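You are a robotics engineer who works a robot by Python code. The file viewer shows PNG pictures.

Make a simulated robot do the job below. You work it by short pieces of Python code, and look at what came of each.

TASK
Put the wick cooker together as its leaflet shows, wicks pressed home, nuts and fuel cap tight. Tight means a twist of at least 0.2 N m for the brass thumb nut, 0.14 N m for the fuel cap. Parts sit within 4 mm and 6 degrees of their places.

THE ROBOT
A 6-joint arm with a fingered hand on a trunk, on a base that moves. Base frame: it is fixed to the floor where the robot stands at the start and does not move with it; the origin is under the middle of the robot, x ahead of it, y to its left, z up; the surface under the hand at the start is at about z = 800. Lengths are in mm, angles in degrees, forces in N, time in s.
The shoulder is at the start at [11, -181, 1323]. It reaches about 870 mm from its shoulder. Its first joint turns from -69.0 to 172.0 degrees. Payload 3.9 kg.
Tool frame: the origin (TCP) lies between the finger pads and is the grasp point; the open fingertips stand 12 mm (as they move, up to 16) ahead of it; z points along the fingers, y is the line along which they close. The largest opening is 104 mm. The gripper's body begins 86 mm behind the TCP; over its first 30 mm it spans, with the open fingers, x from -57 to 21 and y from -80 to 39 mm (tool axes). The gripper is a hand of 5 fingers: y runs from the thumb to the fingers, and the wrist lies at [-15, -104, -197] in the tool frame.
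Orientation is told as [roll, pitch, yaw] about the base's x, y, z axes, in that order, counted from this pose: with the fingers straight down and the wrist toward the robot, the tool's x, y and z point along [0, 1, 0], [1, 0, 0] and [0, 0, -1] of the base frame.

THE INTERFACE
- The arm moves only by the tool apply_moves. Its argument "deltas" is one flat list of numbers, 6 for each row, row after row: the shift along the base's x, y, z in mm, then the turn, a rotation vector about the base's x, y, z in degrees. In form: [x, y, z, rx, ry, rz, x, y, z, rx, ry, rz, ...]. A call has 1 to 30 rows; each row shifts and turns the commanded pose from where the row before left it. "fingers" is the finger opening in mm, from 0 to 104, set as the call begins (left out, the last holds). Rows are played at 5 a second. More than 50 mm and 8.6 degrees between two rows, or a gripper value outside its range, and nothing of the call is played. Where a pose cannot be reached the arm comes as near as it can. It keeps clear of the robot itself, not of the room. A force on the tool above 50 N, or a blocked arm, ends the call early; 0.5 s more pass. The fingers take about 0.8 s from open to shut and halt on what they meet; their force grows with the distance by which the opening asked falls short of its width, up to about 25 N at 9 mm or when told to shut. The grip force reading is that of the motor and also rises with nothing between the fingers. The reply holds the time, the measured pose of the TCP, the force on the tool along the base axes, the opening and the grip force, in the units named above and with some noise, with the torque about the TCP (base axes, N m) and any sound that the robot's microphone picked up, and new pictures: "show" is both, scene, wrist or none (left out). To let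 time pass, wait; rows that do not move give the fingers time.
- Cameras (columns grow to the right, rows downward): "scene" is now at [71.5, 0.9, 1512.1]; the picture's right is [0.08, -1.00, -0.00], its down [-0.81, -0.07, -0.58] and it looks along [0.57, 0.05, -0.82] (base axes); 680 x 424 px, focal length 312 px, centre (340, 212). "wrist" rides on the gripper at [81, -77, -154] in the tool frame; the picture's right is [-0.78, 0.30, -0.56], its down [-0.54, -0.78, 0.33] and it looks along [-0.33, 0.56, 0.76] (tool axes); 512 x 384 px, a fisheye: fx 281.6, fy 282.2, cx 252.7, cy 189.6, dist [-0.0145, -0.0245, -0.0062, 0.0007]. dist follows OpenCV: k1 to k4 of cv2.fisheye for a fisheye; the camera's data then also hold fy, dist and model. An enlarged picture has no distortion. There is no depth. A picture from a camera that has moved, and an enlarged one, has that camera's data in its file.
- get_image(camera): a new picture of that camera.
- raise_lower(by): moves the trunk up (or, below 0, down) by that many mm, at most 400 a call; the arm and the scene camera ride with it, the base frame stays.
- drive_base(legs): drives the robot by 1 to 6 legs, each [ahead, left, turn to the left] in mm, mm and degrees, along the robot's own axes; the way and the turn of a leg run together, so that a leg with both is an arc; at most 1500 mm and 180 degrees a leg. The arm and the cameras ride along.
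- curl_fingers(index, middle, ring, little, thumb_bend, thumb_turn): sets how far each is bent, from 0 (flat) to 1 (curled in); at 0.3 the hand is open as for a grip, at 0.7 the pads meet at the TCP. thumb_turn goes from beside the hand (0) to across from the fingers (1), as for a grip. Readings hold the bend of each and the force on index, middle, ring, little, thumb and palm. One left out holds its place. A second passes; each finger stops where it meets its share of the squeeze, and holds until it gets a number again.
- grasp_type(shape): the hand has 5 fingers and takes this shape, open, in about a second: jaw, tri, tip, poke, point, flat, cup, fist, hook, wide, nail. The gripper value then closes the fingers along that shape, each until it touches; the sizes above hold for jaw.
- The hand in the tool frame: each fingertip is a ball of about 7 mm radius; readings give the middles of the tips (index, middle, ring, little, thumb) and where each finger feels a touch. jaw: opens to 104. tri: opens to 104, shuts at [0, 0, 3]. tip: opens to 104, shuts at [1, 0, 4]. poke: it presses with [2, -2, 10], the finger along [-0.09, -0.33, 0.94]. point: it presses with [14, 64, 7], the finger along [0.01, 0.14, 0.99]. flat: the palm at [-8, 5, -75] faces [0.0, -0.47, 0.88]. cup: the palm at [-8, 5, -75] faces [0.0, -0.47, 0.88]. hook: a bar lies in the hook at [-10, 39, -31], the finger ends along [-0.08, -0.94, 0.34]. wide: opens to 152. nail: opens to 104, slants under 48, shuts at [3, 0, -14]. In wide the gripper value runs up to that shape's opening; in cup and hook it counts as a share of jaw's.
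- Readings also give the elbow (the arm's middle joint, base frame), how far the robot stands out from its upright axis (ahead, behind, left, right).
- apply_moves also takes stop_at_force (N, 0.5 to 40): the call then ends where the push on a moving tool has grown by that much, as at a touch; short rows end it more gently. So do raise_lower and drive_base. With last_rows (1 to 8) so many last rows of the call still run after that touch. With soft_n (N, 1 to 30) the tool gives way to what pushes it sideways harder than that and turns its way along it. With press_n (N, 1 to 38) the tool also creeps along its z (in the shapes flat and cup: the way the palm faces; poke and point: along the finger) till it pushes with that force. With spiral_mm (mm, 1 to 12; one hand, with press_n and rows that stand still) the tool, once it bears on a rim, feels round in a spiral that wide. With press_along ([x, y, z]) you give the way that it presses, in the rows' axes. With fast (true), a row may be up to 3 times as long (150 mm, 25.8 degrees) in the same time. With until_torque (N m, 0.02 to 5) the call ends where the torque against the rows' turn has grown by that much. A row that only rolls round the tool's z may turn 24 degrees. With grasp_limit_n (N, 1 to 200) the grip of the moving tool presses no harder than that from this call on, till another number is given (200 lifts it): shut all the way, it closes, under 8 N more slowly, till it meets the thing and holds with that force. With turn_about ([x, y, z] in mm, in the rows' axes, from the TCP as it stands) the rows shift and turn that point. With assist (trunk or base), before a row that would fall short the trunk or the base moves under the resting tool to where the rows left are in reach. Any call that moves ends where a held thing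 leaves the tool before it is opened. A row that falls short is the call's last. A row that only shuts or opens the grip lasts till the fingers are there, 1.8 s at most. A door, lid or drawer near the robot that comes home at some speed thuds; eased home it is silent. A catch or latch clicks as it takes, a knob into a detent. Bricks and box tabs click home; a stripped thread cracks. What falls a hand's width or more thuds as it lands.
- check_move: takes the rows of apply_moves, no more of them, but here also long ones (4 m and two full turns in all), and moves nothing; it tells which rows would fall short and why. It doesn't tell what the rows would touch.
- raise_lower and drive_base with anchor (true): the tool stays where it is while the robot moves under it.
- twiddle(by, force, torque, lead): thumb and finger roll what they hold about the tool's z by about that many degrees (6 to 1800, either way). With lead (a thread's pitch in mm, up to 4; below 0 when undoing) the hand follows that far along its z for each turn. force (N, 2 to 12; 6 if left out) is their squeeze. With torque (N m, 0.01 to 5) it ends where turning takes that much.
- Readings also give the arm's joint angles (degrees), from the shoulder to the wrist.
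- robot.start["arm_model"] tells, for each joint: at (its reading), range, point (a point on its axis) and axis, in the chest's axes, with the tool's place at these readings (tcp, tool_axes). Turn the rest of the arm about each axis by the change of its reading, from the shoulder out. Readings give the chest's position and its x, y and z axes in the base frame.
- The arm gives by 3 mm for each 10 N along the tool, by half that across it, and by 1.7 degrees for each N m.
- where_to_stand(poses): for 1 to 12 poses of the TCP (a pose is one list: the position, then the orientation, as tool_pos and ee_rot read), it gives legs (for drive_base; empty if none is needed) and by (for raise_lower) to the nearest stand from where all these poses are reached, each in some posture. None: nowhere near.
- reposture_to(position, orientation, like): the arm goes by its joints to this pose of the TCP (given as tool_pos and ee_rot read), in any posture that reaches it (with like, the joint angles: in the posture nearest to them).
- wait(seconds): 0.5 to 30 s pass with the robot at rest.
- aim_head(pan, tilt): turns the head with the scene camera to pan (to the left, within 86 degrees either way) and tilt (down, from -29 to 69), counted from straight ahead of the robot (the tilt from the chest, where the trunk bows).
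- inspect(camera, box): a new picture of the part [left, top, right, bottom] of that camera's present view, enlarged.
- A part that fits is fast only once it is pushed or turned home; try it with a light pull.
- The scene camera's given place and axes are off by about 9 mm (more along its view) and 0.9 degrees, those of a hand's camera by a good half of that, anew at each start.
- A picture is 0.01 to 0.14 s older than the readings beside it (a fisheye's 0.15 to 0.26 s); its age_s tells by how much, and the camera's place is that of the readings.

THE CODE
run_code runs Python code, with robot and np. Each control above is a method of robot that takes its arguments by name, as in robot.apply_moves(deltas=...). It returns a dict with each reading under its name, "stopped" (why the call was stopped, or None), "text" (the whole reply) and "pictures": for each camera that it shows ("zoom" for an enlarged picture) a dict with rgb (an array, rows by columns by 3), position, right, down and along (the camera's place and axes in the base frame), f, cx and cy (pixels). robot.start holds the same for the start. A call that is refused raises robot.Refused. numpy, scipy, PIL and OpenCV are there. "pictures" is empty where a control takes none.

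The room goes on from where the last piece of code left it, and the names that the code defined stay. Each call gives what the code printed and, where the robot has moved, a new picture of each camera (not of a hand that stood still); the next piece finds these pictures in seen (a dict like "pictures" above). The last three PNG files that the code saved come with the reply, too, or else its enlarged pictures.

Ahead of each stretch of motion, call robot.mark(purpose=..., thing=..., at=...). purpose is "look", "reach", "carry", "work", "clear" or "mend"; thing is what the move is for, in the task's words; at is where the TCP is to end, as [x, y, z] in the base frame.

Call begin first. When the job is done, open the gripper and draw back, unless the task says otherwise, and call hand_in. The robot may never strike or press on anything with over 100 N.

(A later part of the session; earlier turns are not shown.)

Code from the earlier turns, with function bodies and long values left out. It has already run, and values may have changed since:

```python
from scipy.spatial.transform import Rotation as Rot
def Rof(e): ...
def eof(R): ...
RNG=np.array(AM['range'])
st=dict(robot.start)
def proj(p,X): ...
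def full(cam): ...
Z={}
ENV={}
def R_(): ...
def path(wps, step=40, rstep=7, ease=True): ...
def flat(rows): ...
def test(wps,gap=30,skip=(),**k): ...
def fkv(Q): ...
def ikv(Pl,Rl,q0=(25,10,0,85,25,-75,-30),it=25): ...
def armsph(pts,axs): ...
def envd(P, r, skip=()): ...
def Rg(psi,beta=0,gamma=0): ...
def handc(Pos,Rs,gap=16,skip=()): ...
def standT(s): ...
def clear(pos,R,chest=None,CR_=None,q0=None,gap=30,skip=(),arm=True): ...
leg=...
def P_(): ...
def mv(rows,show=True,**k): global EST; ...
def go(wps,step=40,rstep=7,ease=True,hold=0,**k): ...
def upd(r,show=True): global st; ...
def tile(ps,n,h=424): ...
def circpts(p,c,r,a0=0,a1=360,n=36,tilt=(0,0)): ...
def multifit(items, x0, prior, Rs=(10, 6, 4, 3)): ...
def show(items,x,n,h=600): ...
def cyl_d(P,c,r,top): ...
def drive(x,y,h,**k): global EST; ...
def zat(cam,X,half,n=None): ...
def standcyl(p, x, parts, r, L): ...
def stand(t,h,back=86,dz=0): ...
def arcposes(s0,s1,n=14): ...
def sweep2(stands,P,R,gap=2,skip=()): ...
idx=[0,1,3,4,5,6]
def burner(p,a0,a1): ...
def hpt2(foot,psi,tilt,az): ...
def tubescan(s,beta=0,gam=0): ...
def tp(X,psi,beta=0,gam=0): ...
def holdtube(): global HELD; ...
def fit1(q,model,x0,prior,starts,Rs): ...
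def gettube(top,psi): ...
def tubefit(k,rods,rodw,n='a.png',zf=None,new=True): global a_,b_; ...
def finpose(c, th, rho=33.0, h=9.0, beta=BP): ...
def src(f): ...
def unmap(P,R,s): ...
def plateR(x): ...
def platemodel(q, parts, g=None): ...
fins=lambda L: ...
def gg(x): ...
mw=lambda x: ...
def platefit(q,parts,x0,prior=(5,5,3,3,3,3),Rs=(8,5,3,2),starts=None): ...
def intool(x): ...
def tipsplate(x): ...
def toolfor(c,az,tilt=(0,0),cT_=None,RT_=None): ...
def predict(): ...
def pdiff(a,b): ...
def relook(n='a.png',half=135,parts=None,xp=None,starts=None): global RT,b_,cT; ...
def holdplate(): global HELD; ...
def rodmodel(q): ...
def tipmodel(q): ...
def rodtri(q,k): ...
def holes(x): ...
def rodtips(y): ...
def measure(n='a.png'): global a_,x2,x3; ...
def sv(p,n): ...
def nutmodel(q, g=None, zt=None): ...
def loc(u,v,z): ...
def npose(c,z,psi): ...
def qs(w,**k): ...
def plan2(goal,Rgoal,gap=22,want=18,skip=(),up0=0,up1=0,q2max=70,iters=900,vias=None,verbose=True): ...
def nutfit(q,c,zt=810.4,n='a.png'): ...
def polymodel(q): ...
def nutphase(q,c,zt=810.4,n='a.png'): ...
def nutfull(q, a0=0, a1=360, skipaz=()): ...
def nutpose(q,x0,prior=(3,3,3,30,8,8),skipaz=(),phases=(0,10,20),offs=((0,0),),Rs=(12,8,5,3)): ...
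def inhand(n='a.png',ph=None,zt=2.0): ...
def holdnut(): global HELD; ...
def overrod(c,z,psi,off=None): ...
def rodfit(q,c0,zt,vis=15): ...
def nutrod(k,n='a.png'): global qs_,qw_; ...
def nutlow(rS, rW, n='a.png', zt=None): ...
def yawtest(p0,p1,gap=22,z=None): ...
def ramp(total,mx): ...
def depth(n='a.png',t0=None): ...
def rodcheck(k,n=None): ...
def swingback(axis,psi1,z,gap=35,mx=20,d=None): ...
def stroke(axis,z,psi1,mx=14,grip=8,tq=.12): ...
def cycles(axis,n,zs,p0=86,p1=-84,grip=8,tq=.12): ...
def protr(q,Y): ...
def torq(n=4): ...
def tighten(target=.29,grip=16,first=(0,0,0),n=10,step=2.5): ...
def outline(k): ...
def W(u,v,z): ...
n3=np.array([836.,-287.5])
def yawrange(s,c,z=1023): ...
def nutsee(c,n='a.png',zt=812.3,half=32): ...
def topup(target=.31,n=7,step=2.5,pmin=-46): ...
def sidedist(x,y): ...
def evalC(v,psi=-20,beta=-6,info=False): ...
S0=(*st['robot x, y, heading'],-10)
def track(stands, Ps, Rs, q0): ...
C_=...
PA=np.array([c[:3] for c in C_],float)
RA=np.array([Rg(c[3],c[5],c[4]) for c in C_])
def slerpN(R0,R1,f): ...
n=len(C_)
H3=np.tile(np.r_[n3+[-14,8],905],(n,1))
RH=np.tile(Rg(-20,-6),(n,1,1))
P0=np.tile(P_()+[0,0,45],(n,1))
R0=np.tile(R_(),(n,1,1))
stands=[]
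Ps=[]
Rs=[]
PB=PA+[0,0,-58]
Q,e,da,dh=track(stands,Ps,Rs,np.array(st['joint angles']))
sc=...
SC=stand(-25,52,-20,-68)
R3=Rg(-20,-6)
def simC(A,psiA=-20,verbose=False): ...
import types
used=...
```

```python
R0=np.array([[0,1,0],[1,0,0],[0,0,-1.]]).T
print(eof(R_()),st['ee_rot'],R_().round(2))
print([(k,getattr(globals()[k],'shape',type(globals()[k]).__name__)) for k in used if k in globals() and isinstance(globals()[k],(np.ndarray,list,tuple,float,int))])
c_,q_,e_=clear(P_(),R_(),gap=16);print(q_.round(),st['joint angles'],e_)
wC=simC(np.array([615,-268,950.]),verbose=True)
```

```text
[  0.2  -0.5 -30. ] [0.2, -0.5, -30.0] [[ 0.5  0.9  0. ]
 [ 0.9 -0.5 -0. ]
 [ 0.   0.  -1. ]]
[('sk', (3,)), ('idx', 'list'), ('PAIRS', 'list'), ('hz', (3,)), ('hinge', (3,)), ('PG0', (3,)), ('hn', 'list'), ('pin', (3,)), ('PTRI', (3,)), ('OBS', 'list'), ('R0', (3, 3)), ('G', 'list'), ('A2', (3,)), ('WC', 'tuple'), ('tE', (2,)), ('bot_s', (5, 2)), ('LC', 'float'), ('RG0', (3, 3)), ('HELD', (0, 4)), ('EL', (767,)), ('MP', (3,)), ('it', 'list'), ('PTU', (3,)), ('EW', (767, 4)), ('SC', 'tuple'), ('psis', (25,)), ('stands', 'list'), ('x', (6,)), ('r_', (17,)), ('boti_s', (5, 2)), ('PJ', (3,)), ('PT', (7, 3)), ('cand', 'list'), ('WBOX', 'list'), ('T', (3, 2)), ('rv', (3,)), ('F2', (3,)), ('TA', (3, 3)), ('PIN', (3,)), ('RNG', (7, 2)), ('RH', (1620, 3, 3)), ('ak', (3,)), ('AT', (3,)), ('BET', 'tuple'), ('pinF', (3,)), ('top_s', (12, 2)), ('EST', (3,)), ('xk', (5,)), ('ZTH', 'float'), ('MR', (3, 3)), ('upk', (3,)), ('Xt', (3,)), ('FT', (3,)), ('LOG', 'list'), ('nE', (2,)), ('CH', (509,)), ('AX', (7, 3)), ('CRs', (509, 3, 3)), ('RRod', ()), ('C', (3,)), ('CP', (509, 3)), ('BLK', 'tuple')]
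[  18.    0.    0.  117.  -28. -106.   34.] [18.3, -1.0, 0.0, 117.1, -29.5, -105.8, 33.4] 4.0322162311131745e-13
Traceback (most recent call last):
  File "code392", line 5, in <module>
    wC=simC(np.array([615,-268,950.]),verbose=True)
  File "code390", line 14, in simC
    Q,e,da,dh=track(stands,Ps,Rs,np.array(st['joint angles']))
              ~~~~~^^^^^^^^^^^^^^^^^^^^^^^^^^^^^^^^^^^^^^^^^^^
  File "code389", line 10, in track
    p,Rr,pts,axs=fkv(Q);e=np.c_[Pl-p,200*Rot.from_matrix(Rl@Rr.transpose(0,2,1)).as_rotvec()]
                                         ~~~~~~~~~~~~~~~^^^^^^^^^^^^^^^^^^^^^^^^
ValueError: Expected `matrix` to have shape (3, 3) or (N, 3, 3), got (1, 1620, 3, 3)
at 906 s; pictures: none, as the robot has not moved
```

```python
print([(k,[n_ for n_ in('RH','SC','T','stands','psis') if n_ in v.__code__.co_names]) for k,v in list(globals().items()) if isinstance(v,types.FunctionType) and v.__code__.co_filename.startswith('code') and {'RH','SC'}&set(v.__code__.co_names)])
R3=Rg(-20,-6)
wC=simC(np.array([615,-268,950.]),verbose=True)
```

```text
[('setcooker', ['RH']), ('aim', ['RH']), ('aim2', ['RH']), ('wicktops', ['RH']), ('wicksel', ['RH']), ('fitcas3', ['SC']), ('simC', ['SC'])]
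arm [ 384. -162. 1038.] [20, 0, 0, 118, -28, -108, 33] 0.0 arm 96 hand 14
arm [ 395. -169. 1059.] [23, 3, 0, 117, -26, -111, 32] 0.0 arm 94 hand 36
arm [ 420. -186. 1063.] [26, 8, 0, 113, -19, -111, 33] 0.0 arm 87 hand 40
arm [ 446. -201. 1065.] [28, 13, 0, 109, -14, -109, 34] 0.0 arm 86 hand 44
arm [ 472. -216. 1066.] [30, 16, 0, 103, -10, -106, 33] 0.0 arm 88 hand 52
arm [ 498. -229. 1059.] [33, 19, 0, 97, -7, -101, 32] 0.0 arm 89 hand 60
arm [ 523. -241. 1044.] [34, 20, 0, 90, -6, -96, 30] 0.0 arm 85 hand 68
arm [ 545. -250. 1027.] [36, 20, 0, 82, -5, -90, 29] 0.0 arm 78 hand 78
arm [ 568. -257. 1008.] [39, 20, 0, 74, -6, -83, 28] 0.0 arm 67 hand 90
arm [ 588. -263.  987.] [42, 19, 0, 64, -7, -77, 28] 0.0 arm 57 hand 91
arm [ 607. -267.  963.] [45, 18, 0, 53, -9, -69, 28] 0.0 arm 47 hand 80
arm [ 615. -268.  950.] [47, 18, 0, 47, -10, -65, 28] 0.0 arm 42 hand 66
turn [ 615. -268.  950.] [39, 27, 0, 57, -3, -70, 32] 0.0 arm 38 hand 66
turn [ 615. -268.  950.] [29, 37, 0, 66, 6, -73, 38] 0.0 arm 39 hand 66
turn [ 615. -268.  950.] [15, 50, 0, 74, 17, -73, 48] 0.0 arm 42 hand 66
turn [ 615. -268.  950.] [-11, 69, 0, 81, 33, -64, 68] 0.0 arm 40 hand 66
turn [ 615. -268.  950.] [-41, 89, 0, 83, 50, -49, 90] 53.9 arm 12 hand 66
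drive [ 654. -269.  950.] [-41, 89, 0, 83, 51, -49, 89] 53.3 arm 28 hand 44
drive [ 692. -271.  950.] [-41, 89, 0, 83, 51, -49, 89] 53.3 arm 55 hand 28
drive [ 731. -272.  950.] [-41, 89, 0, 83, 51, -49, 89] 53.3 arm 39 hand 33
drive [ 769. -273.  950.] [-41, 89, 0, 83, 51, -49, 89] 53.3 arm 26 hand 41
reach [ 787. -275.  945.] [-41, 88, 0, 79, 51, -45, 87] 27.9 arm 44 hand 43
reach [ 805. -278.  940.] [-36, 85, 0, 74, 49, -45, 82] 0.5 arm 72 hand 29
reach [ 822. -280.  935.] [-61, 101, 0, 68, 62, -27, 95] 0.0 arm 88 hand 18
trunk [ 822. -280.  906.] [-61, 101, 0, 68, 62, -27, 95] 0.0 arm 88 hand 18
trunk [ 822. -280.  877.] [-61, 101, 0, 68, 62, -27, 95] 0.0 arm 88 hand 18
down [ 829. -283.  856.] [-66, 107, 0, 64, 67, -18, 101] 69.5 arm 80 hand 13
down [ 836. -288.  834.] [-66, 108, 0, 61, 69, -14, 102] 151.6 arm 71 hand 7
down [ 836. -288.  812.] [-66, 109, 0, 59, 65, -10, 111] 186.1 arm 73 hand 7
at 906 s; pictures: none, as the robot has not moved
```

```python
def simC(A,M,SC,H,verbose=True,psiA=-20):
    stands=[];Ps=[];Rs=[];lab=[];RA=Rg(psiA,-6)
    w=[(P_()+[0,0,28],None),([470,-215,1062],Rg((psiA-30)/2,-2)),([560,-255,1005],Rg(psiA,-5)),(A,RA)]
    for p,R in path(w,step=32)[1]: stands.append(S0);Ps.append(p[None]);Rs.append(R[None]);lab.append('arm')
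    for ss in arcposes(S0[:3],(*M,SC[2],-10))[1::2]+[(*M,SC[2],-10)]: stands.append((*ss[:3],-10));Ps.append(np.array([A],float));Rs.append(RA[None]);lab.append('turn')
    D=np.r_[np.array(SC[:2])-M,0]
    for f in np.linspace(0,1,5)[1:]: stands.append((M[0]+D[0]*f,M[1]+D[1]*f,SC[2],-10));Ps.append((A+D*f)[None]);Rs.append(RA[None]);lab.append('drive')
    B=A+D;dz=SC[3]+10
    for f in(.5,1): stands.append((*SC[:3],-10+dz*f));Ps.append((B+[0,0,dz*f])[None]);Rs.append(RA[None]);lab.append('trunk')
    H2=B+[0,0,dz];G=np.r_[n3,812.5]
    for f in(.25,.5,.75,1): stands.append(SC);Ps.append((H2+(G-H2)*[min(1,f*1.4),min(1,f*1.4),f])[None]);Rs.append(R3[None]);lab.append('down')
    Q,e,da,dh=track(stands,Ps,Rs,np.array(st['joint angles']))
    for l,p,q_,a,b,c in list(zip(lab,Ps,Q[:,0],e[:,0],da[:,0],dh[:,0]))[8:]: print(l,p[0].round(),q_.round().astype(int).tolist(),round(a,1),'arm',round(b),'hand',round(c))
    return w
SC=stand(-25,51.5,-20,-68);A=np.array([618,-266,935.]);M=np.array([-174.,-12.])
wC=simC(A,M,SC,None)
```

```text
arm [ 571. -258.  995.] [39, 19, 0, 72, -6, -81, 28] 0.0 arm 60 hand 89
arm [ 591. -262.  972.] [42, 19, 0, 61, -8, -74, 28] 0.0 arm 49 hand 82
arm [ 609. -265.  948.] [46, 18, 0, 50, -10, -66, 29] 0.0 arm 40 hand 67
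arm [ 618. -266.  935.] [48, 17, 0, 43, -11, -62, 29] 0.0 arm 30 hand 53
turn [ 618. -266.  935.] [46, 21, 0, 45, -9, -63, 30] 0.0 arm 29 hand 53
turn [ 618. -266.  935.] [41, 27, 0, 50, -4, -65, 32] 0.0 arm 28 hand 53
turn [ 618. -266.  935.] [36, 34, 0, 54, 2, -66, 35] 0.0 arm 27 hand 53
turn [ 618. -266.  935.] [29, 41, 0, 58, 8, -67, 39] 0.0 arm 27 hand 53
turn [ 618. -266.  935.] [20, 49, 0, 61, 16, -66, 44] 0.0 arm 28 hand 53
turn [ 618. -266.  935.] [8, 58, 0, 64, 25, -63, 52] 0.0 arm 27 hand 53
turn [ 618. -266.  935.] [-10, 69, 0, 67, 37, -57, 63] 0.0 arm 26 hand 53
turn [ 618. -266.  935.] [-10, 69, 0, 67, 37, -57, 63] 0.0 arm 26 hand 53
drive [ 668. -268.  935.] [-10, 69, 0, 67, 37, -57, 63] 0.0 arm 49 hand 34
drive [ 717. -271.  935.] [-10, 69, 0, 67, 37, -57, 63] 0.0 arm 74 hand 29
drive [ 767. -273.  935.] [-10, 69, 0, 67, 37, -57, 63] 0.0 arm 54 hand 40
drive [ 816. -275.  935.] [-10, 69, 0, 67, 37, -57, 63] 0.0 arm 56 hand 25
trunk [ 816. -275.  906.] [-10, 69, 0, 67, 37, -57, 63] 0.0 arm 56 hand 25
trunk [ 816. -275.  877.] [-10, 69, 0, 67, 37, -57, 63] 0.0 arm 56 hand 25
down [ 823. -279.  861.] [-2, 64, 0, 60, 33, -56, 57] 0.0 arm 57 hand 18
down [ 830. -284.  845.] [6, 59, 0, 52, 29, -54, 51] 0.0 arm 58 hand 12
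down [ 836. -288.  829.] [13, 56, 0, 44, 25, -51, 46] 0.0 arm 35 hand 7
down [ 836. -288.  812.] [17, 54, 0, 38, 23, -48, 44] 0.0 arm 21 hand 7
at 906 s; pictures: none, as the robot has not moved
```

```python
print([k for k in Z.keys()])
tt=np.linspace(0,2*np.pi,90);FP=np.concatenate([np.c_[c[0]+308*np.cos(tt),c[1]+308*np.sin(tt),0*tt+z] for c in(M,) for z in(200,)])
pw_=full('wrist');show([(pw_,lambda _:(proj(pw_,FP),0))],0,'a.png',900)
for k,v in Z.items():
    if isinstance(v,dict) and 'rgb' in v and v.get('model')=='fisheye':
        uv=proj(v,[[-400,-250,300],[-250,-330,300]]);print(k,uv.round())
```

```text
['s0a', 'w0a', 'w0b', 'w0c', 's0b', 's0c', 'w0d', 's0w', 's0t', 'w1a', 'w1b', 'w1c', 'w1d', 'w1e', 'w1f', 'w2a', 'w2b', 's2', 'w2c', 'w2d', 'w3a', 'w3b', 'w4a', 's4h', 's4n', 's5', 's5red', 's5sp', 's5w', 'w6a', 'w6b', 's6a', 's6b', 'w7a', 's7a', 's8a', 'cap2', 's9a', 'cap3', 'k0w', 'k0s', 's10', 'k1w', 'k1s', 'k2w', 'k2s', 'k3w', 'k3s', 'k4w', 'k4s', 'k5w', 'k5s', 'k6w', 'k6s', 'k7w', 'k7s', 'k8w', 'k8s', 'k9w', 'k9s', 'k10w', 'k10s', 'k11w', 'k11s', 'k12w', 'k12s', 'k13w', 'k13s', 'k14w', 'k14s', 'k15w', 'k15s', 'k16w', 'k16s', 'k17w', 'k17s', 'hwf1w', 'hwf1s', 'ah6w', 'ah6s', 'hwf0w', 'hwf0s', 'ah5w', 'ah5s', 'hwb3w', 'hwb3s', 'n0w', 'n1w', 'n2w', 'n3w', 'hF2w', 'ah0w', 'hwb2w', 'ah4w', 'hwb1w', 'ah3w', 'v_inner', 'v_spr', 'v_nut3', 'v_plate', 'v_red', 's_inner', 's_spr', 's_plate', 's_red', 'hwb0w', 'w_spr2', 'w2_plate', 'w2_red', 'w2_spr', 'w2_tubes', 'w2_deck', 's2_deck', 'w3_deck', 's3_deck', 'w3_plate', 'w3_nut2', 's3_red', 's4_outer', 'w4_spr', 'w4_plate', 'w4_nut3', 'w5_red', 's5_red', 'w6_nut2', 's6_nut1', 's9_plate', 'w9_plate', 's10_plate', 'w10_plate', 's11_plate', 'w11_plate', 's12_rodB', 's12_rodL', 's12_rodR', 'w13_nut3', 'w13_nut2', 'w14_nut3',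 's15_nut3']
at 906 s; pictures: a.png
```

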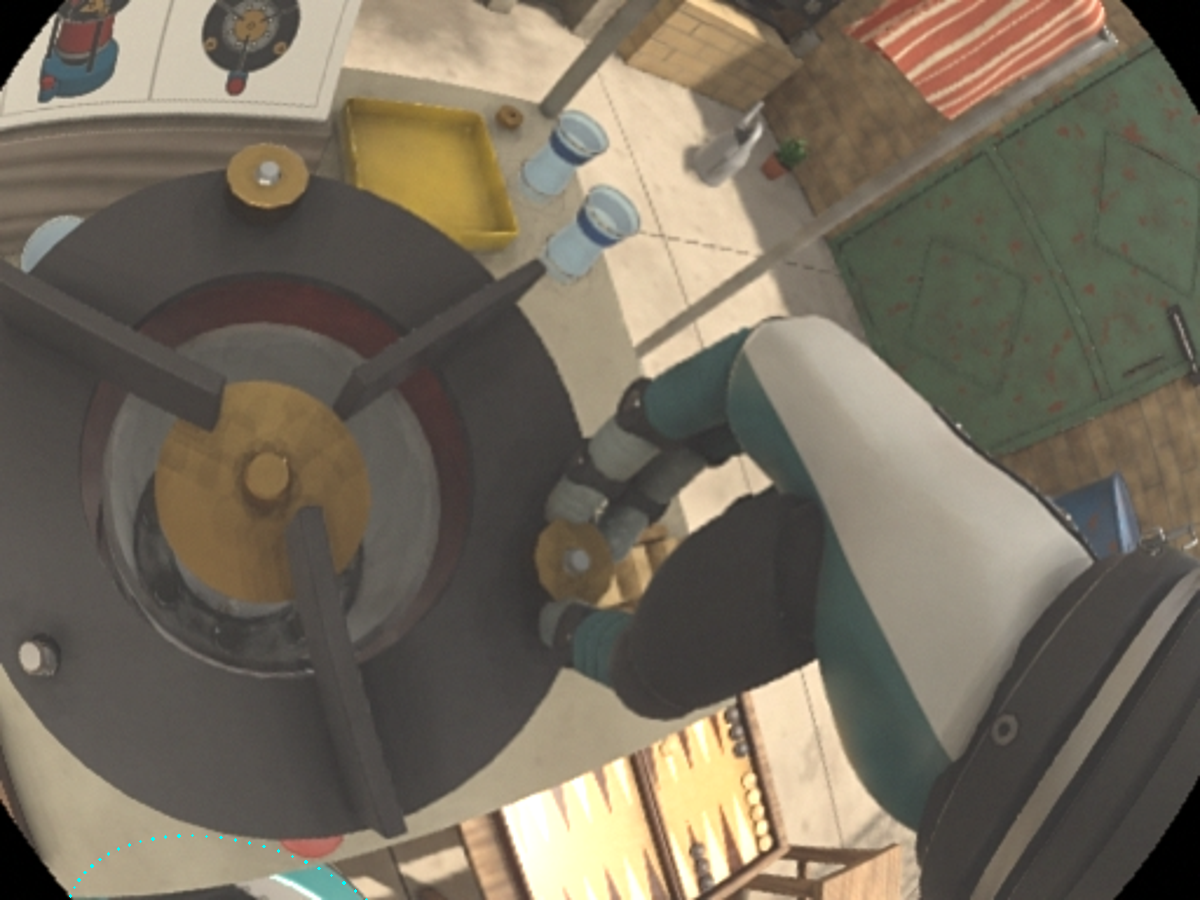

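```python
ok,c=test(wC,gap=33,step=32,skip=('nutR','rodR','tubeR','plate'))
if ok and c>12:
    robot.mark(purpose='clear',thing='brass thumb nut',at=[384.,-160.,1055.])
    rows,_=path(wC,step=32)
    robot.mark(purpose='reach',thing='brass thumb nut',at=[*map(float,n3),812.5])
    r=mv(np.r_[np.zeros((1,6)),rows],fingers=33,grasp_limit_n=8)
    if not r['stopped']:
        r=drive(M[0],M[1],SC[2],anchor=True);print(r['stopped'],st['joint angles'],st['chest position'])
```

```text
12 rows; every row is in reach ; clear [(30, 'fin2', 'arm'), (37, 'casing', 'hand34'), (43, 'fin2', 'hand0'), (45, 'fin1', 'hand38')] q [ 48.  18.   0.  44. -11. -63.  29.]
t 910.3 pos [618.6, -261.6, 935.1] rot [-6.0, 0.6, -20.1] F [-0.6, 0.2, 0.3] M [0.04, -0.04, -0.02] gap 35.4 ff [0.1, 0.0, 0.1, 0.0, 0.0, 0.0]  
t 915.5 pos [619.4, -264.3, 934.6] rot [-6.0, 0.5, -20.2] F [0.6, 0.6, -0.9] M [-0.02, 0.0, -0.01] gap 35.4 ff [0.0, 0.1, 0.1, 0.0, 0.0, 0.1]  
base [-172.0, -7.1, 51.5]
None [-10.8, 70.5, 0.0, 68.9, 37.8, -57.6, 65.3] [-187.6, -39.2, 1311.2]
at 916 s; pictures: scene, wrist
```

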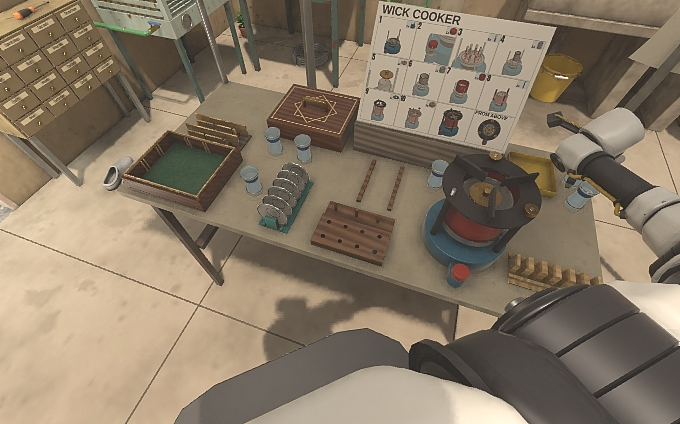

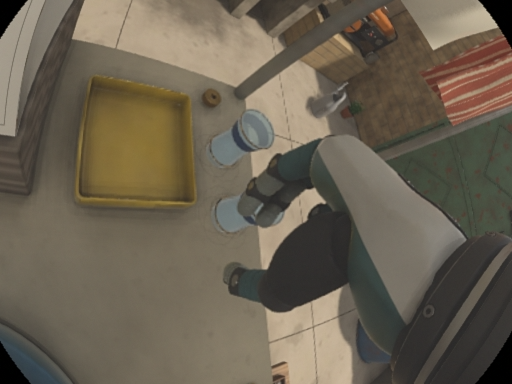

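```python
q=zat('wrist',[830,-310,860],62);Z['w16_nut3']=q
q3=zat('wrist',[*n3,808],14);x,e,m=nutpose(q3,[*n3,812.3,0,0,0],prior=(6,6,.05,30,.1,.1),offs=((0,0),(3,0),(-3,0),(0,3),(0,-3)),Rs=(16,10,6,3));print('nut',x.round(1),e);x3n=x
def polem(qq,z0,z1): return lambda y:standcyl(qq,[y[0],y[1],800.3,y[3],y[4]],[('side',1,z0,z1),('side',-1,z0,z1),('arc',0,-60,60)],y[2],0)
its=[(q,polem(q,15,170)),(Z['w14_nut3'],polem(Z['w14_nut3'],15,140))]
y,e=multifit(its,[876,-339,12.5,0,0],[6,6,2,1,1],(16,10,6,3));print('pole',y.round(1),e)
show(its+[(q,lambda _:(proj(q,np.concatenate([outline(k) for k in('tray','glass4','glass5')])),0))],y,'a.png',800);show([(q3,m)],x,'b.png',400)
```

```text
nut [ 838.  -290.4  812.3    5.1    0.     0. ] 0.3200959151762599
pole [ 878.  -341.    11.8    1.7   -1. ] 0.6413033686431677
at 916 s; pictures: a.png, b.png
```

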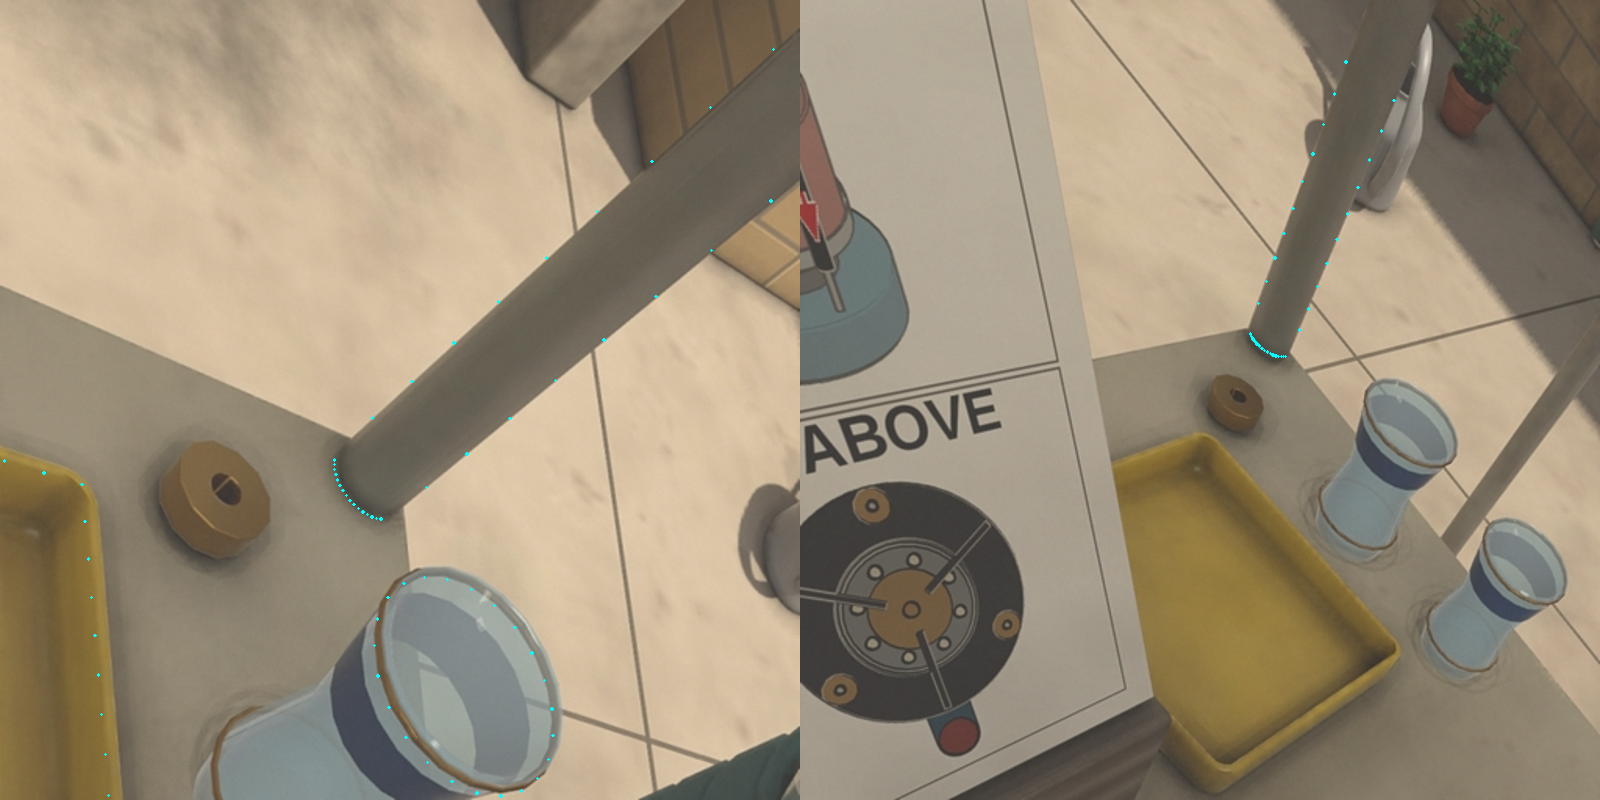

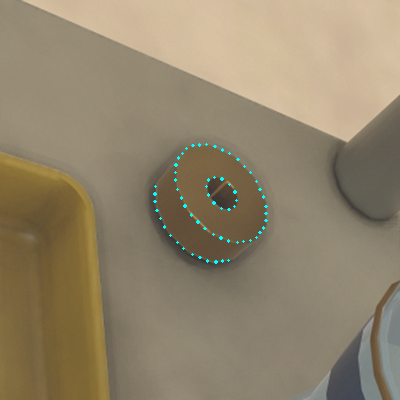

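```python
n3=np.array([838.,-290.2]);ENV['pole2']=(np.array([879.,-342.]),13,2000);ENV['glass5']=(np.array([756.,-314.]),25,883)
SC=(25.,-22.,51.5,-68)
sw=sweep2([(*SC[:3],-10)],P_(),R_(),gap=35);print(sw[::3],sw[-1],leg(*SC[:3]))
print(evalC([-26,51.5,-21,-68],info=True))
if min(s[0] for s in sw)>18 and min(s[2] for s in sw)>18:
    r=drive(*SC[:3]);print(r['stopped'],st['joint angles'])
```

```text
[(52, 'glass4', 45, 393), (34, 'leaf', 58, 348), (29, 'leaf', 86, 304), (40, 'leaf', 88, 260), (35, 'pole2', 90, 216)] (25, 'pole2', 91, 201) [111.0, -163.4, 0.0]
(array([ 25.2, -22. ,  51.5, -68. ]), array([21., 64., 68.]), array([0., 0., 0.]), [[18, 54, 0, 37, 23, -47, 43], [7, 61, 0, 51, 30, -55, 49], [-20, 81, 0, 70, 49, -53, 68]], 344)
t 921.4 pos [789.1, -276.8, 933.1] rot [-6.0, 0.4, -19.9] F [-0.2, -0.4, -0.2] M [-0.01, 0.02, 0.01] gap 35.4 ff [0.0, 0.1, 0.0, 0.0, 0.1, 0.1] STOP stopped in leg 1: the robot was blocked (the scanner: something stands 
base [-7.8, -24.2, 51.4]
stopped in leg 1: the robot was blocked (the scanner: something stands in the base's way); the commanded pose is now the measured one [-10.8, 70.4, 0.0, 69.0, 37.7, -57.6, 65.3]
at 921 s; pictures: scene, wrist
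```

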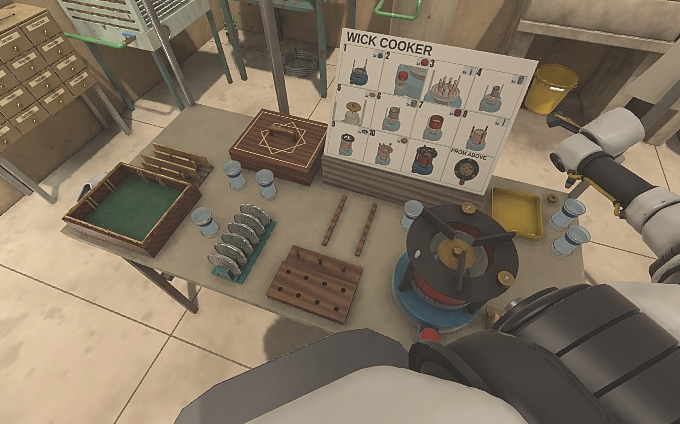

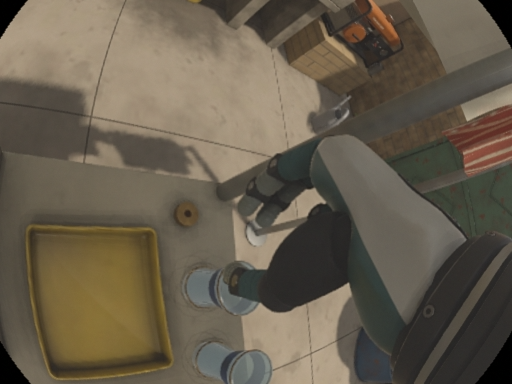

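```python
print(st['text'][:400])
bx,by_=st['robot x, y, heading'][:2]
def evalD(h,dz,psi=-20,beta=-6,xy=None):
    s_=(*(xy or (bx,by_)),h,dz);R3=Rg(psi,beta)
    P=np.array([np.r_[n3,812.5],np.r_[n3,845],np.r_[n3+[-14,8],880]]);Rs=np.array([R3]*3)
    ch,Rb=standT(s_);Q,e,pts,axs=ikv((P-ch)@Rb,Rb.T@Rs,q0=(15,50,0,50,20,-55,45));S_,r_=armsph(pts,axs);d=envd(S_@Rb.T+ch,r_)
    return d.round().astype(int).tolist(),e.round(1).tolist(),Q.round().astype(int)[[0,2]].tolist()
for h in (51.4,54,57,60):
    for dz in (-70,-110,-150,-200): print(h,dz,evalD(h,dz))
```

```text
clock: 921.4
tool_pos: [789.1, -276.8, 933.1]
ee_rot: [-6.0, 0.4, -19.9]
wrist_force: [-0.2, -0.4, -0.2]
moment: [-0.01, 0.02, 0.01]
finger_gap: 35.4
gripper_force: 0.0
shape: tri
bend: [0.57, 0.57, 0.95, 0.96, 0.56, 1.0]
finger forces: [0.0, 0.1, 0.0, 0.0, 0.1, 0.1]
fingertips: [[7.7, 24.8, 4.3], [-8.4, 23.9, 3.3], [-24.6, -6.2, -55.1], [-35.9, -8.2, -61.8], [0.2, -24.7, 2.9]]
joint angles: [-10.
51.4 -70 ([-1, 14, 41], [29.2, 5.8, 0.0], [[29, 51, 0, 27, 18, -44, 36], [20, 58, 0, 44, 25, -57, 42]])
51.4 -110 ([-15, 2, 45], [3.9, 0.0, 0.0], [[43, 52, 0, 15, 14, -43, 30], [15, 63, 0, 52, 30, -62, 44]])
51.4 -150 ([-23, -2, 41], [0.0, 0.0, 0.0], [[32, 57, 0, 32, 21, -54, 33], [13, 68, 0, 57, 35, -66, 46]])
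51.4 -200 ([-16, -7, 32], [0.0, 0.0, 0.0], [[26, 62, 0, 44, 26, -63, 36], [12, 74, 0, 61, 40, -70, 47]])
54 -70 ([1, 15, 55], [24.2, 3.1, 0.0], [[26, 53, 0, 25, 22, -43, 36], [9, 63, 0, 48, 33, -56, 47]])
54 -110 ([-15, 14, 57], [1.2, 0.0, 0.0], [[38, 55, 0, 16, 18, -43, 30], [1, 70, 0, 56, 40, -59, 52]])
54 -150 ([-9, 17, 62], [0.0, 0.0, 0.0], [[21, 61, 0, 38, 29, -55, 38], [-14, 82, 0, 62, 54, -56, 59]])
54 -200 ([-2, 13, 53], [0.0, 0.0, 7.0], [[13, 68, 0, 49, 36, -61, 43], [-8, 85, 0, 61, 56, -62, 54]])
57 -70 ([-2, 17, 59], [11.9, 0.2, 0.0], [[33, 55, 0, 11, 23, -36, 31], [-6, 70, 0, 52, 43, -51, 55]])
57 -110 ([-5, 33, 66], [0.0, 0.0, 1.9], [[22, 60, 0, 27, 29, -47, 36], [-31, 86, 0, 60, 62, -44, 67]])
57 -150 ([13, 43, 60], [0.0, 0.0, 12.0], [[6, 67, 0, 43, 39, -53, 45], [-21, 86, 0, 57, 63, -53, 58]])
57 -200 ([28, 41, 36], [0.0, 5.3, 32.1], [[-14, 80, 0, 54, 56, -52, 55], [1, 80, 0, 57, 51, -68, 49]])
60 -70 ([1, 27, 67], [7.0, 0.0, 0.0], [[21, 58, 0, 18, 31, -37, 35], [-32, 80, 0, 56, 58, -41, 68]])
60 -110 ([15, 62, 63], [0.0, 0.0, 12.7], [[7, 65, 0, 34, 39, -46, 43], [-35, 87, 0, 55, 70, -43, 63]])
60 -150 ([36, 73, 41], [0.0, 4.1, 33.7], [[-14, 75, 0, 48, 53, -47, 54], [-34, 91, 0, 56, 75, -48, 60]])
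60 -200 ([32, 31, 13], [8.7, 15.1, 39.6], [[-30, 87, 0, 51, 71, -45, 56], [-19, 91, 0, 53, 72, -60, 51]])
at 921 s; pictures: none, as the robot has not moved
```

```python
for h in (57.5,58.5,59.5,60.5):
    for dz in (-125,-140,-155,-170):
        s_=(bx,by_,h,dz);P=np.array([np.r_[n3,811],np.r_[n3,832]]);Rs=np.array([R3]*2);ch,Rb=standT(s_);Q,e,pts,axs=ikv((P-ch)@Rb,Rb.T@Rs,q0=(15,50,0,50,20,-55,45));S_,r_=armsph(pts,axs);W_=S_@Rb.T+ch
        who=min((round(float((cyl_d(W_[0],*ENV[k])-r_).min())),k,int((cyl_d(W_[0],*ENV[k])-r_).argmin())) for k in ENV)
        print(h,dz,who,e.round(1),Q.round().astype(int).tolist())
c_,q_,e_=clear(P_(),R_(),gap=35);print(q_.round(1),st['joint angles'],st['elbow'],st['chest position'],standT((bx,by_,51.4,-10))[0])
```

```text
57.5 -125 (4, 'plate', 4) [0. 0.] [[13, 63, 0, 36, 35, -49, 41], [5, 67, 0, 43, 40, -52, 45]]
57.5 -140 (11, 'plate', 4) [0. 0.] [[7, 66, 0, 41, 38, -51, 44], [0, 70, 0, 47, 43, -53, 48]]
57.5 -155 (15, 'nutR', 3) [0. 0.] [[2, 69, 0, 45, 42, -52, 47], [-5, 74, 0, 50, 48, -53, 51]]
57.5 -170 (18, 'nutR', 3) [0. 0.] [[-3, 72, 0, 49, 46, -53, 50], [-13, 79, 0, 53, 54, -51, 55]]
58.5 -125 (10, 'plate', 4) [0. 0.] [[8, 65, 0, 37, 38, -49, 43], [-1, 69, 0, 44, 44, -50, 48]]
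58.5 -140 (20, 'nutR', 3) [0. 0.] [[2, 68, 0, 43, 42, -50, 47], [-7, 73, 0, 48, 48, -50, 51]]
58.5 -155 (23, 'nutR', 3) [0. 0.] [[-4, 71, 0, 47, 46, -51, 50], [-15, 78, 0, 52, 55, -49, 55]]
58.5 -170 (28, 'nutR', 3) [0.  1.2] [[-11, 76, 0, 50, 52, -50, 54], [-31, 87, 0, 55, 67, -43, 61]]
59.5 -125 (18, 'plate', 4) [0. 0.] [[2, 67, 0, 39, 42, -48, 46], [-7, 72, 0, 46, 48, -49, 51]]
59.5 -140 (27, 'nutR', 3) [0. 0.] [[-4, 70, 0, 44, 46, -49, 49], [-15, 76, 0, 50, 54, -47, 55]]
59.5 -155 (32, 'nutR', 3) [0.  0.2] [[-12, 74, 0, 48, 51, -48, 53], [-33, 85, 0, 54, 67, -41, 62]]
59.5 -170 (42, 'nutR', 3) [0.  4.5] [[-23, 80, 0, 52, 60, -45, 59], [-33, 87, 0, 53, 70, -42, 60]]
60.5 -125 (27, 'plate', 4) [0. 0.] [[-3, 68, 0, 41, 45, -47, 48], [-15, 74, 0, 47, 53, -46, 54]]
60.5 -140 (35, 'nutR', 3) [0. 0.] [[-11, 72, 0, 46, 50, -47, 52], [-27, 81, 0, 52, 62, -42, 60]]
60.5 -155 (43, 'nutR', 3) [0.  3.3] [[-21, 78, 0, 50, 57, -45, 57], [-38, 87, 0, 53, 72, -39, 62]]
60.5 -170 (57, 'nutR', 3) [1.4 7.6] [[-40, 87, 0, 53, 71, -37, 64], [-34, 87, 0, 51, 73, -42, 58]]
[ -8.7  69.    0.   67.1  36.9 -57.5  63.1] [-10.8, 70.4, 0.0, 69.0, 37.7, -57.6, 65.3] [397.2, -319.0, 1199.5] [-16.0, -52.7, 1311.0] [ -22.1  -48.6 1312. ]
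at 921 s; pictures: none, as the robot has not moved
```

```python
_st0=standT
def standT(s):
    ch,Rb=_st0(s);return ch+np.array([5.5,-3.5,-1.]),Rb     # the chest leans with the stretched arm
E1=np.array([824,-281,948.]);E2=np.r_[n3+[-3,3.5],952]
seq=[((bx,by_,51.4,-10),P_()+(E1-P_())*f) for f in(.5,1)]+[((bx,by_,51.4+7.6*f,-10),E1) for f in(.33,.67,1)]+[((bx,by_,59,-10),E2)]+[((bx,by_,59,-10-125*f),E2-[0,0,125*f]) for f in(.4,.7,1)]+[((bx,by_,59,-135),np.r_[n3,812])]
Q,e,da,dh=track([s for s,p in seq],[p[None] for s,p in seq],[R3[None]]*len(seq),np.array(st['joint angles']))
for (s_,p),q_,a,b,c in zip(seq,Q[:,0],e[:,0],da[:,0],dh[:,0]): print(np.round(s_[2:],1),p.round(),q_.round().astype(int).tolist(),round(a,1),'arm',round(b),'hand',round(c))
print(test([(E1,R3)],gap=33,step=16))
standT=_st0
```

```text
[ 51.4 -10. ] [ 807. -279.  941.] [3, 64, 0, 59, 32, -59, 54] 0.0 arm 52 hand 32
[ 51.4 -10. ] [ 824. -281.  948.] [15, 60, 0, 50, 28, -59, 45] 0.0 arm 53 hand 21
[ 53.9 -10. ] [ 824. -281.  948.] [3, 66, 0, 54, 35, -57, 51] 0.0 arm 56 hand 21
[ 56.5 -10. ] [ 824. -281.  948.] [-13, 73, 0, 58, 46, -52, 60] 0.0 arm 61 hand 21
[ 59. -10.] [ 824. -281.  948.] [-41, 86, 0, 60, 63, -38, 74] 2.2 arm 70 hand 21
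[ 59 -10] [ 835. -287.  952.] [-24, 79, 0, 55, 55, -45, 63] 1.9 arm 71 hand 13
[ 59. -60.] [ 835. -287.  902.] [-21, 77, 0, 54, 54, -46, 61] 0.0 arm 69 hand 13
[ 59.  -97.5] [ 835. -287.  864.] [-21, 77, 0, 54, 54, -46, 61] 0.0 arm 69 hand 13
[  59 -135] [ 835. -287.  827.] [-21, 77, 0, 54, 54, -46, 61] 0.0 arm 64 hand 13
[  59 -135] [ 838. -290.  812.] [-8, 71, 0, 48, 46, -49, 53] 0.0 arm 37 hand 9
4 rows; every row is in reach ; clear [(21, 'pole2', 'hand16'), (45, 'glass5', 'hand34'), (50, 'leaf', 'cam'), (53, 'leaf', 'arm')] q [ 14.  61.   0.  51.  28. -60.  46.]
(True, 21)
at 921 s; pictures: scene, wrist
```

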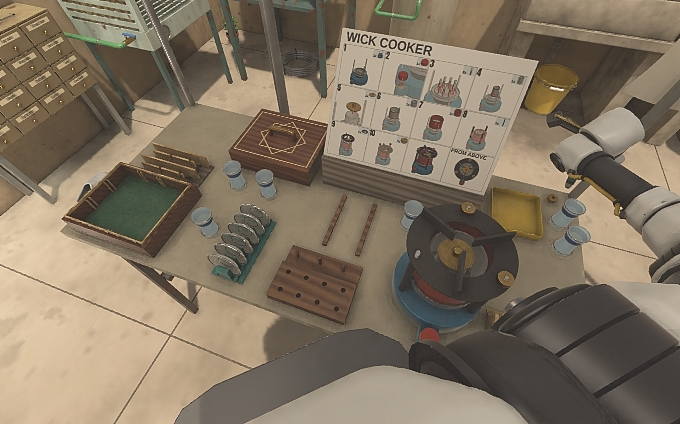

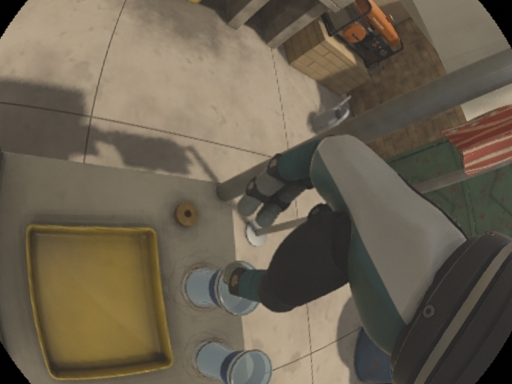

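```python
def standT(s):
    ch,Rb=_st0(s);return ch+np.array([5.5,-3.5,-1.]),Rb
E1=np.array([828,-283,938.]);E2=np.r_[n3+[-2.5,3],941]
seq=[((bx,by_,51.4,-10),P_()+(E1-P_())*f) for f in(.5,1)]+[((bx,by_,51.4+6.6*f,-10),E1) for f in(.33,.67,1)]+[((bx,by_,58,-10),E2)]+[((bx,by_,58,-10-117*f),E2-[0,0,117*f]) for f in(.4,.7,1)]+[((bx,by_,58,-127),np.r_[n3,812])]
Q,e,da,dh=track([s for s,p in seq],[p[None] for s,p in seq],[R3[None]]*len(seq),np.array(st['joint angles']))
for (s_,p),q_,a,b,c in zip(seq,Q[:,0],e[:,0],da[:,0],dh[:,0]): print(np.round(s_[2:],1),p.round(),q_.round().astype(int).tolist(),round(a,1),'arm',round(b),'hand',round(c))
standT=_st0
ok,c=test([(E1,R3)],gap=33,step=16)
if ok and c>14 and da.min()>15 and Q[:,0,1].max()<78:
    go([(E1,R3)],step=16,fingers=32,stop_at_force=4)
    if not st['stopped']:
        r=upd(robot.drive_base(legs=[[0,0,6.6]],anchor=True));EST=np.array(r['tool_pos']);print(r['stopped'],st['robot x, y, heading'],st['joint angles'],st['elbow'])
```

```text
[ 51.4 -10. ] [ 809. -280.  936.] [5, 63, 0, 57, 31, -59, 52] 0.0 arm 53 hand 30
[ 51.4 -10. ] [ 828. -283.  938.] [19, 58, 0, 45, 25, -57, 42] 0.0 arm 55 hand 18
[ 53.6 -10. ] [ 828. -283.  938.] [10, 62, 0, 48, 31, -56, 47] 0.0 arm 57 hand 18
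[ 55.8 -10. ] [ 828. -283.  938.] [-1, 67, 0, 52, 39, -54, 53] 0.0 arm 59 hand 18
[ 58. -10.] [ 828. -283.  938.] [-14, 73, 0, 55, 47, -49, 60] 0.0 arm 63 hand 18
[ 58 -10] [ 836. -287.  941.] [-6, 70, 0, 50, 44, -50, 53] 0.0 arm 65 hand 12
[ 58.  -56.8] [ 836. -287.  894.] [-6, 70, 0, 50, 44, -50, 53] 0.0 arm 65 hand 12
[ 58.  -91.9] [ 836. -287.  859.] [-6, 70, 0, 50, 44, -50, 53] 0.0 arm 65 hand 12
[  58 -127] [ 836. -287.  824.] [-6, 70, 0, 50, 44, -50, 53] 0.0 arm 45 hand 12
[  58 -127] [ 838. -290.  812.] [1, 67, 0, 44, 40, -50, 48] 0.0 arm 28 hand 9
4 rows; every row is in reach ; clear [(18, 'pole2', 'hand16'), (44, 'glass5', 'hand34'), (50, 'leaf', 'cam'), (53, 'leaf', 'arm')] q [ 18.  59.   0.  46.  26. -58.  43.]
t 924.2 pos [826.7, -283.5, 938.9] rot [-5.9, -0.1, -20.0] F [0.9, 0.2, -0.1] M [0.02, -0.01, 0.02] gap 30.3 ff [0.0, 0.1, 0.0, 0.1, 0.0, 0.0]  
t 926.1 pos [830.7, -282.5, 938.0] rot [-5.8, 0.1, -20.0] F [-0.1, -0.2, -0.1] M [0.02, -0.01, -0.02] gap 30.3 ff [0.0, 0.0, 0.1, 0.1, 0.1, 0.1]  
None [-3.9, -26.8, 58.2] [-21.7, 77.3, 0.0, 57.9, 51.2, -46.7, 64.9] [432.4, -282.9, 1233.1]
at 926 s; pictures: scene, wrist
```

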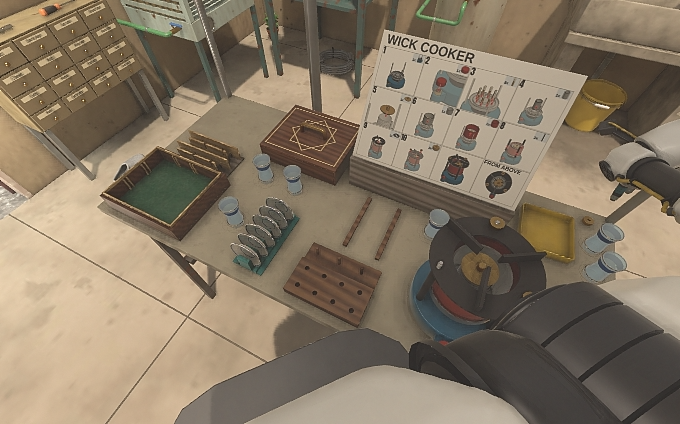

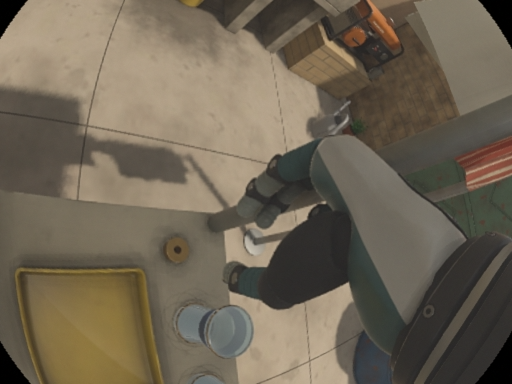

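```python
q3=zat('wrist',[*n3,808],22);x,e,m=nutpose(q3,[*n3,812.3,5,0,0],prior=(6,6,.05,30,.1,.1),offs=((0,0),(3,0),(-3,0),(0,3),(0,-3)),Rs=(16,10,6,3));print('nut',x.round(1),e);x3n=x
q=zat('wrist',[838,-310,830],85)
its=[(q,lambda y:standcyl(q,[y[0],y[1],800.3,0,0],[('side',1,5,45),('side',-1,5,45),('arc',0,-60,60)],12,0))]
y,e=multifit(its,[879,-342],[6,6],(12,8,5,3));print('pole',y.round(1),e)
gm=lambda y:circpts(q,[y[0],y[1],882],y[2],n=30);yg,e=multifit([(q,gm)],[756,-314,24],[6,6,2],(14,8,5,3));print('glass',yg.round(1),e)
show([(q,lambda _:its[0][1](y)),(q,lambda _:gm(yg)),(q,lambda _:(proj(q,outline('tray')),0))],0,'a.png',800)
s_=zat('scene',P_()+[10,-20,20],30);tile([s_],'b.png',600)
```

```text
nut [ 835.8 -287.2  812.3    5.3    0.     0. ] 0.18396900378267614
pole [ 878.  -338.4] 0.5893274093475849
glass [ 757.9 -311.7   25.5] 0.4914192787791735
at 926 s; pictures: a.png, b.png
```

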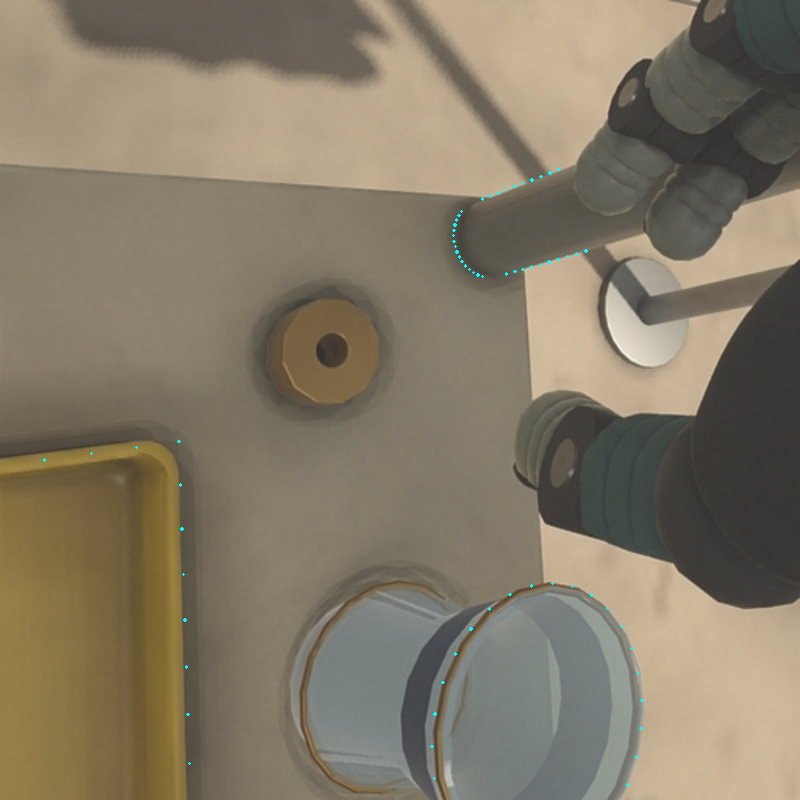

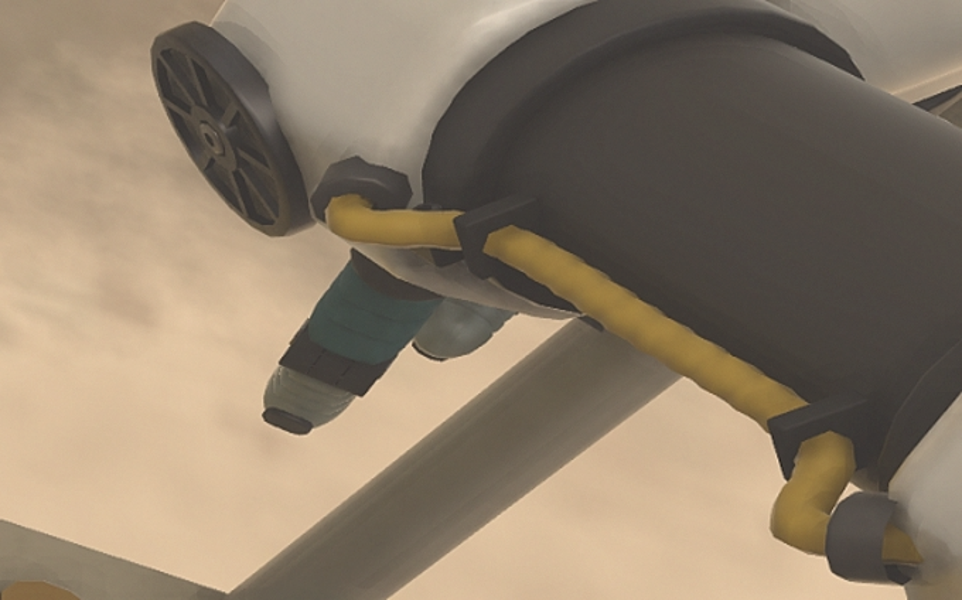

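```python
n3=np.array([835.8,-287.2]);ENV['pole2']=(np.array([878.,-338.4]),12.5,2000);ENV['glass5']=(np.array([758.,-311.7]),26,883)
print([clear(np.r_[P_()[:2],z],R_(),gap=32,arm=False)[0][:2] for z in(900,860,827)],clear(np.r_[n3,812],R_(),gap=34,arm=False)[0])
r=upd(robot.raise_lower(by=-110,stop_at_force=4));EST=np.array(r['tool_pos']);print(r['stopped'],st['joint angles'],st['elbow'],st['chest position'])
print(clear(P_(),R_(),gap=32))
x,t=nutsee(n3)
```

```text
[[(14, 'pole2', 'hand16'), (30, 'glass5', 'hand34')], [(14, 'pole2', 'hand16'), (21, 'glass5', 'hand39')], [(13, 'tray', 'hand37'), (14, 'pole2', 'hand16')]] [(9, 'pole2', 'hand16'), (12, 'tray', 'hand38'), (19, 'glass5', 'hand40')]
t 933.4 pos [828.1, -284.0, 820.6] rot [-7.0, 0.5, -20.0] F [-0.6, -0.8, 0.1] M [-0.02, -0.01, 0.0] gap 30.6 ff [0.2, 0.0, 0.0, 0.0, 0.1, 0.0]  
None [-37.3, 85.5, 0.0, 60.5, 60.8, -37.8, 73.6] [448.2, -269.6, 1161.1] [-5.6, -42.1, 1200.1]
([(11, 'tray', 'hand37'), (14, 'pole2', 'hand16'), (17, 'glass5', 'hand40')], array([-21.2,  77.4,   0. ,  56.9,  52.8, -45.1,  64.2]), np.float64(1.1054054215433607e-06))
nut [ 835.4 -289.7  812.1    5.5    0.     0. ] 0.49 in tool [-1.8  8.9  8.7]
at 933 s; pictures: scene, wrist, a.png
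```

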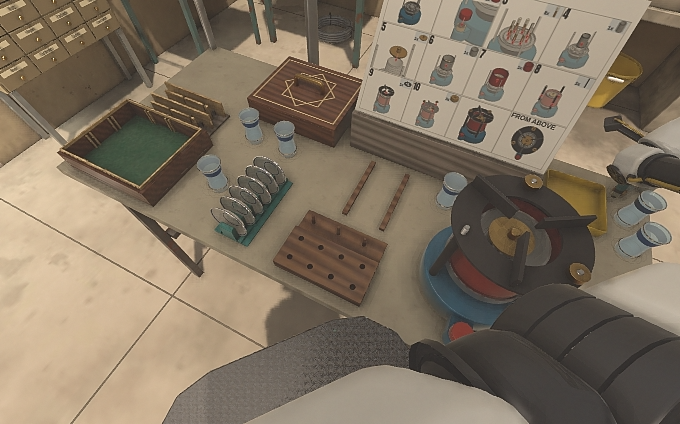

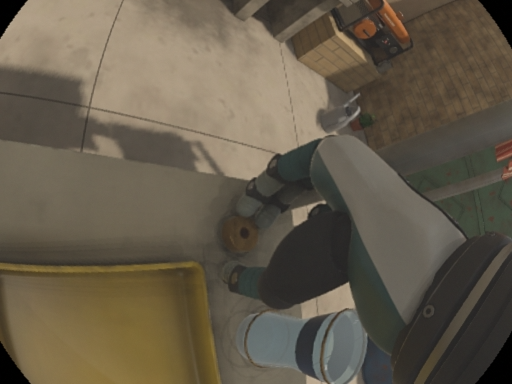

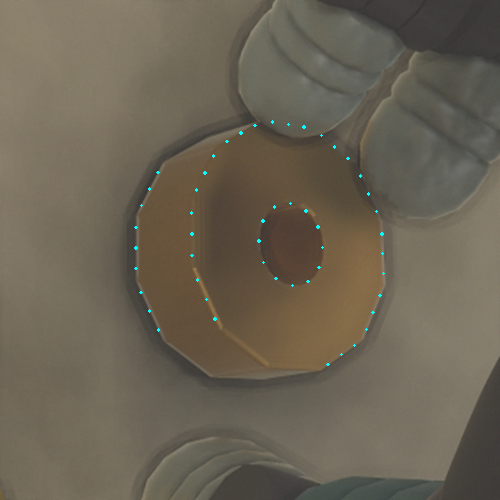

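```python
d=R_()@[-2.0,7.6,0];d[2]=0
rows=np.array([[*(d*.5),.6,-.3,0],[*(d*.5),.4,-.2,0]]);rows[:,2]=-.3
print(robot.check_move(deltas=flat(np.r_[rows,[[0,0,-9,0,0,0]]]))['text'][:200])
r=mv(np.r_[rows,np.zeros((2,6))],stop_at_force=3,fingers=34);print(st['joint angles'],st['elbow'])
x,t=nutsee(n3);print(clear(P_(),R_(),gap=34))
```

```text
every row is in reach
fingertips at the last pose, as now bent (base frame): [[858.0, -289.0, 808.0], [852.0, -305.0, 809.0], [821.0, -304.0, 870.0], [817.0, -313.0, 878.0], [811.0, -281.0, 810.0]]
t 934.6 pos [834.0, -288.2, 822.0] rot [-6.3, 0.3, -20.0] F [0.07, 0.13, 0.07] M [0.03, 0.02, -0.01] gap 32.3 ff [0.0, 0.0, 0.1, 0.0, 0.0, 0.0]  
[-24.1, 79.3, 0.0, 56.8, 55.5, -42.9, 65.2] [440.4, -274.3, 1131.8]
nut [ 834.3 -287.9  813.6    4.6    0.     0. ] 0.32 in tool [ 1.2 -0.2  7. ]
([(8, 'pole2', 'hand16'), (16, 'tray', 'hand37'), (17, 'glass5', 'hand40')], array([-16. ,  75.2,   0. ,  53.9,  51.4, -45.7,  60.1]), np.float64(8.616324016385876e-10))
at 935 s; pictures: scene, wrist, a.png
```

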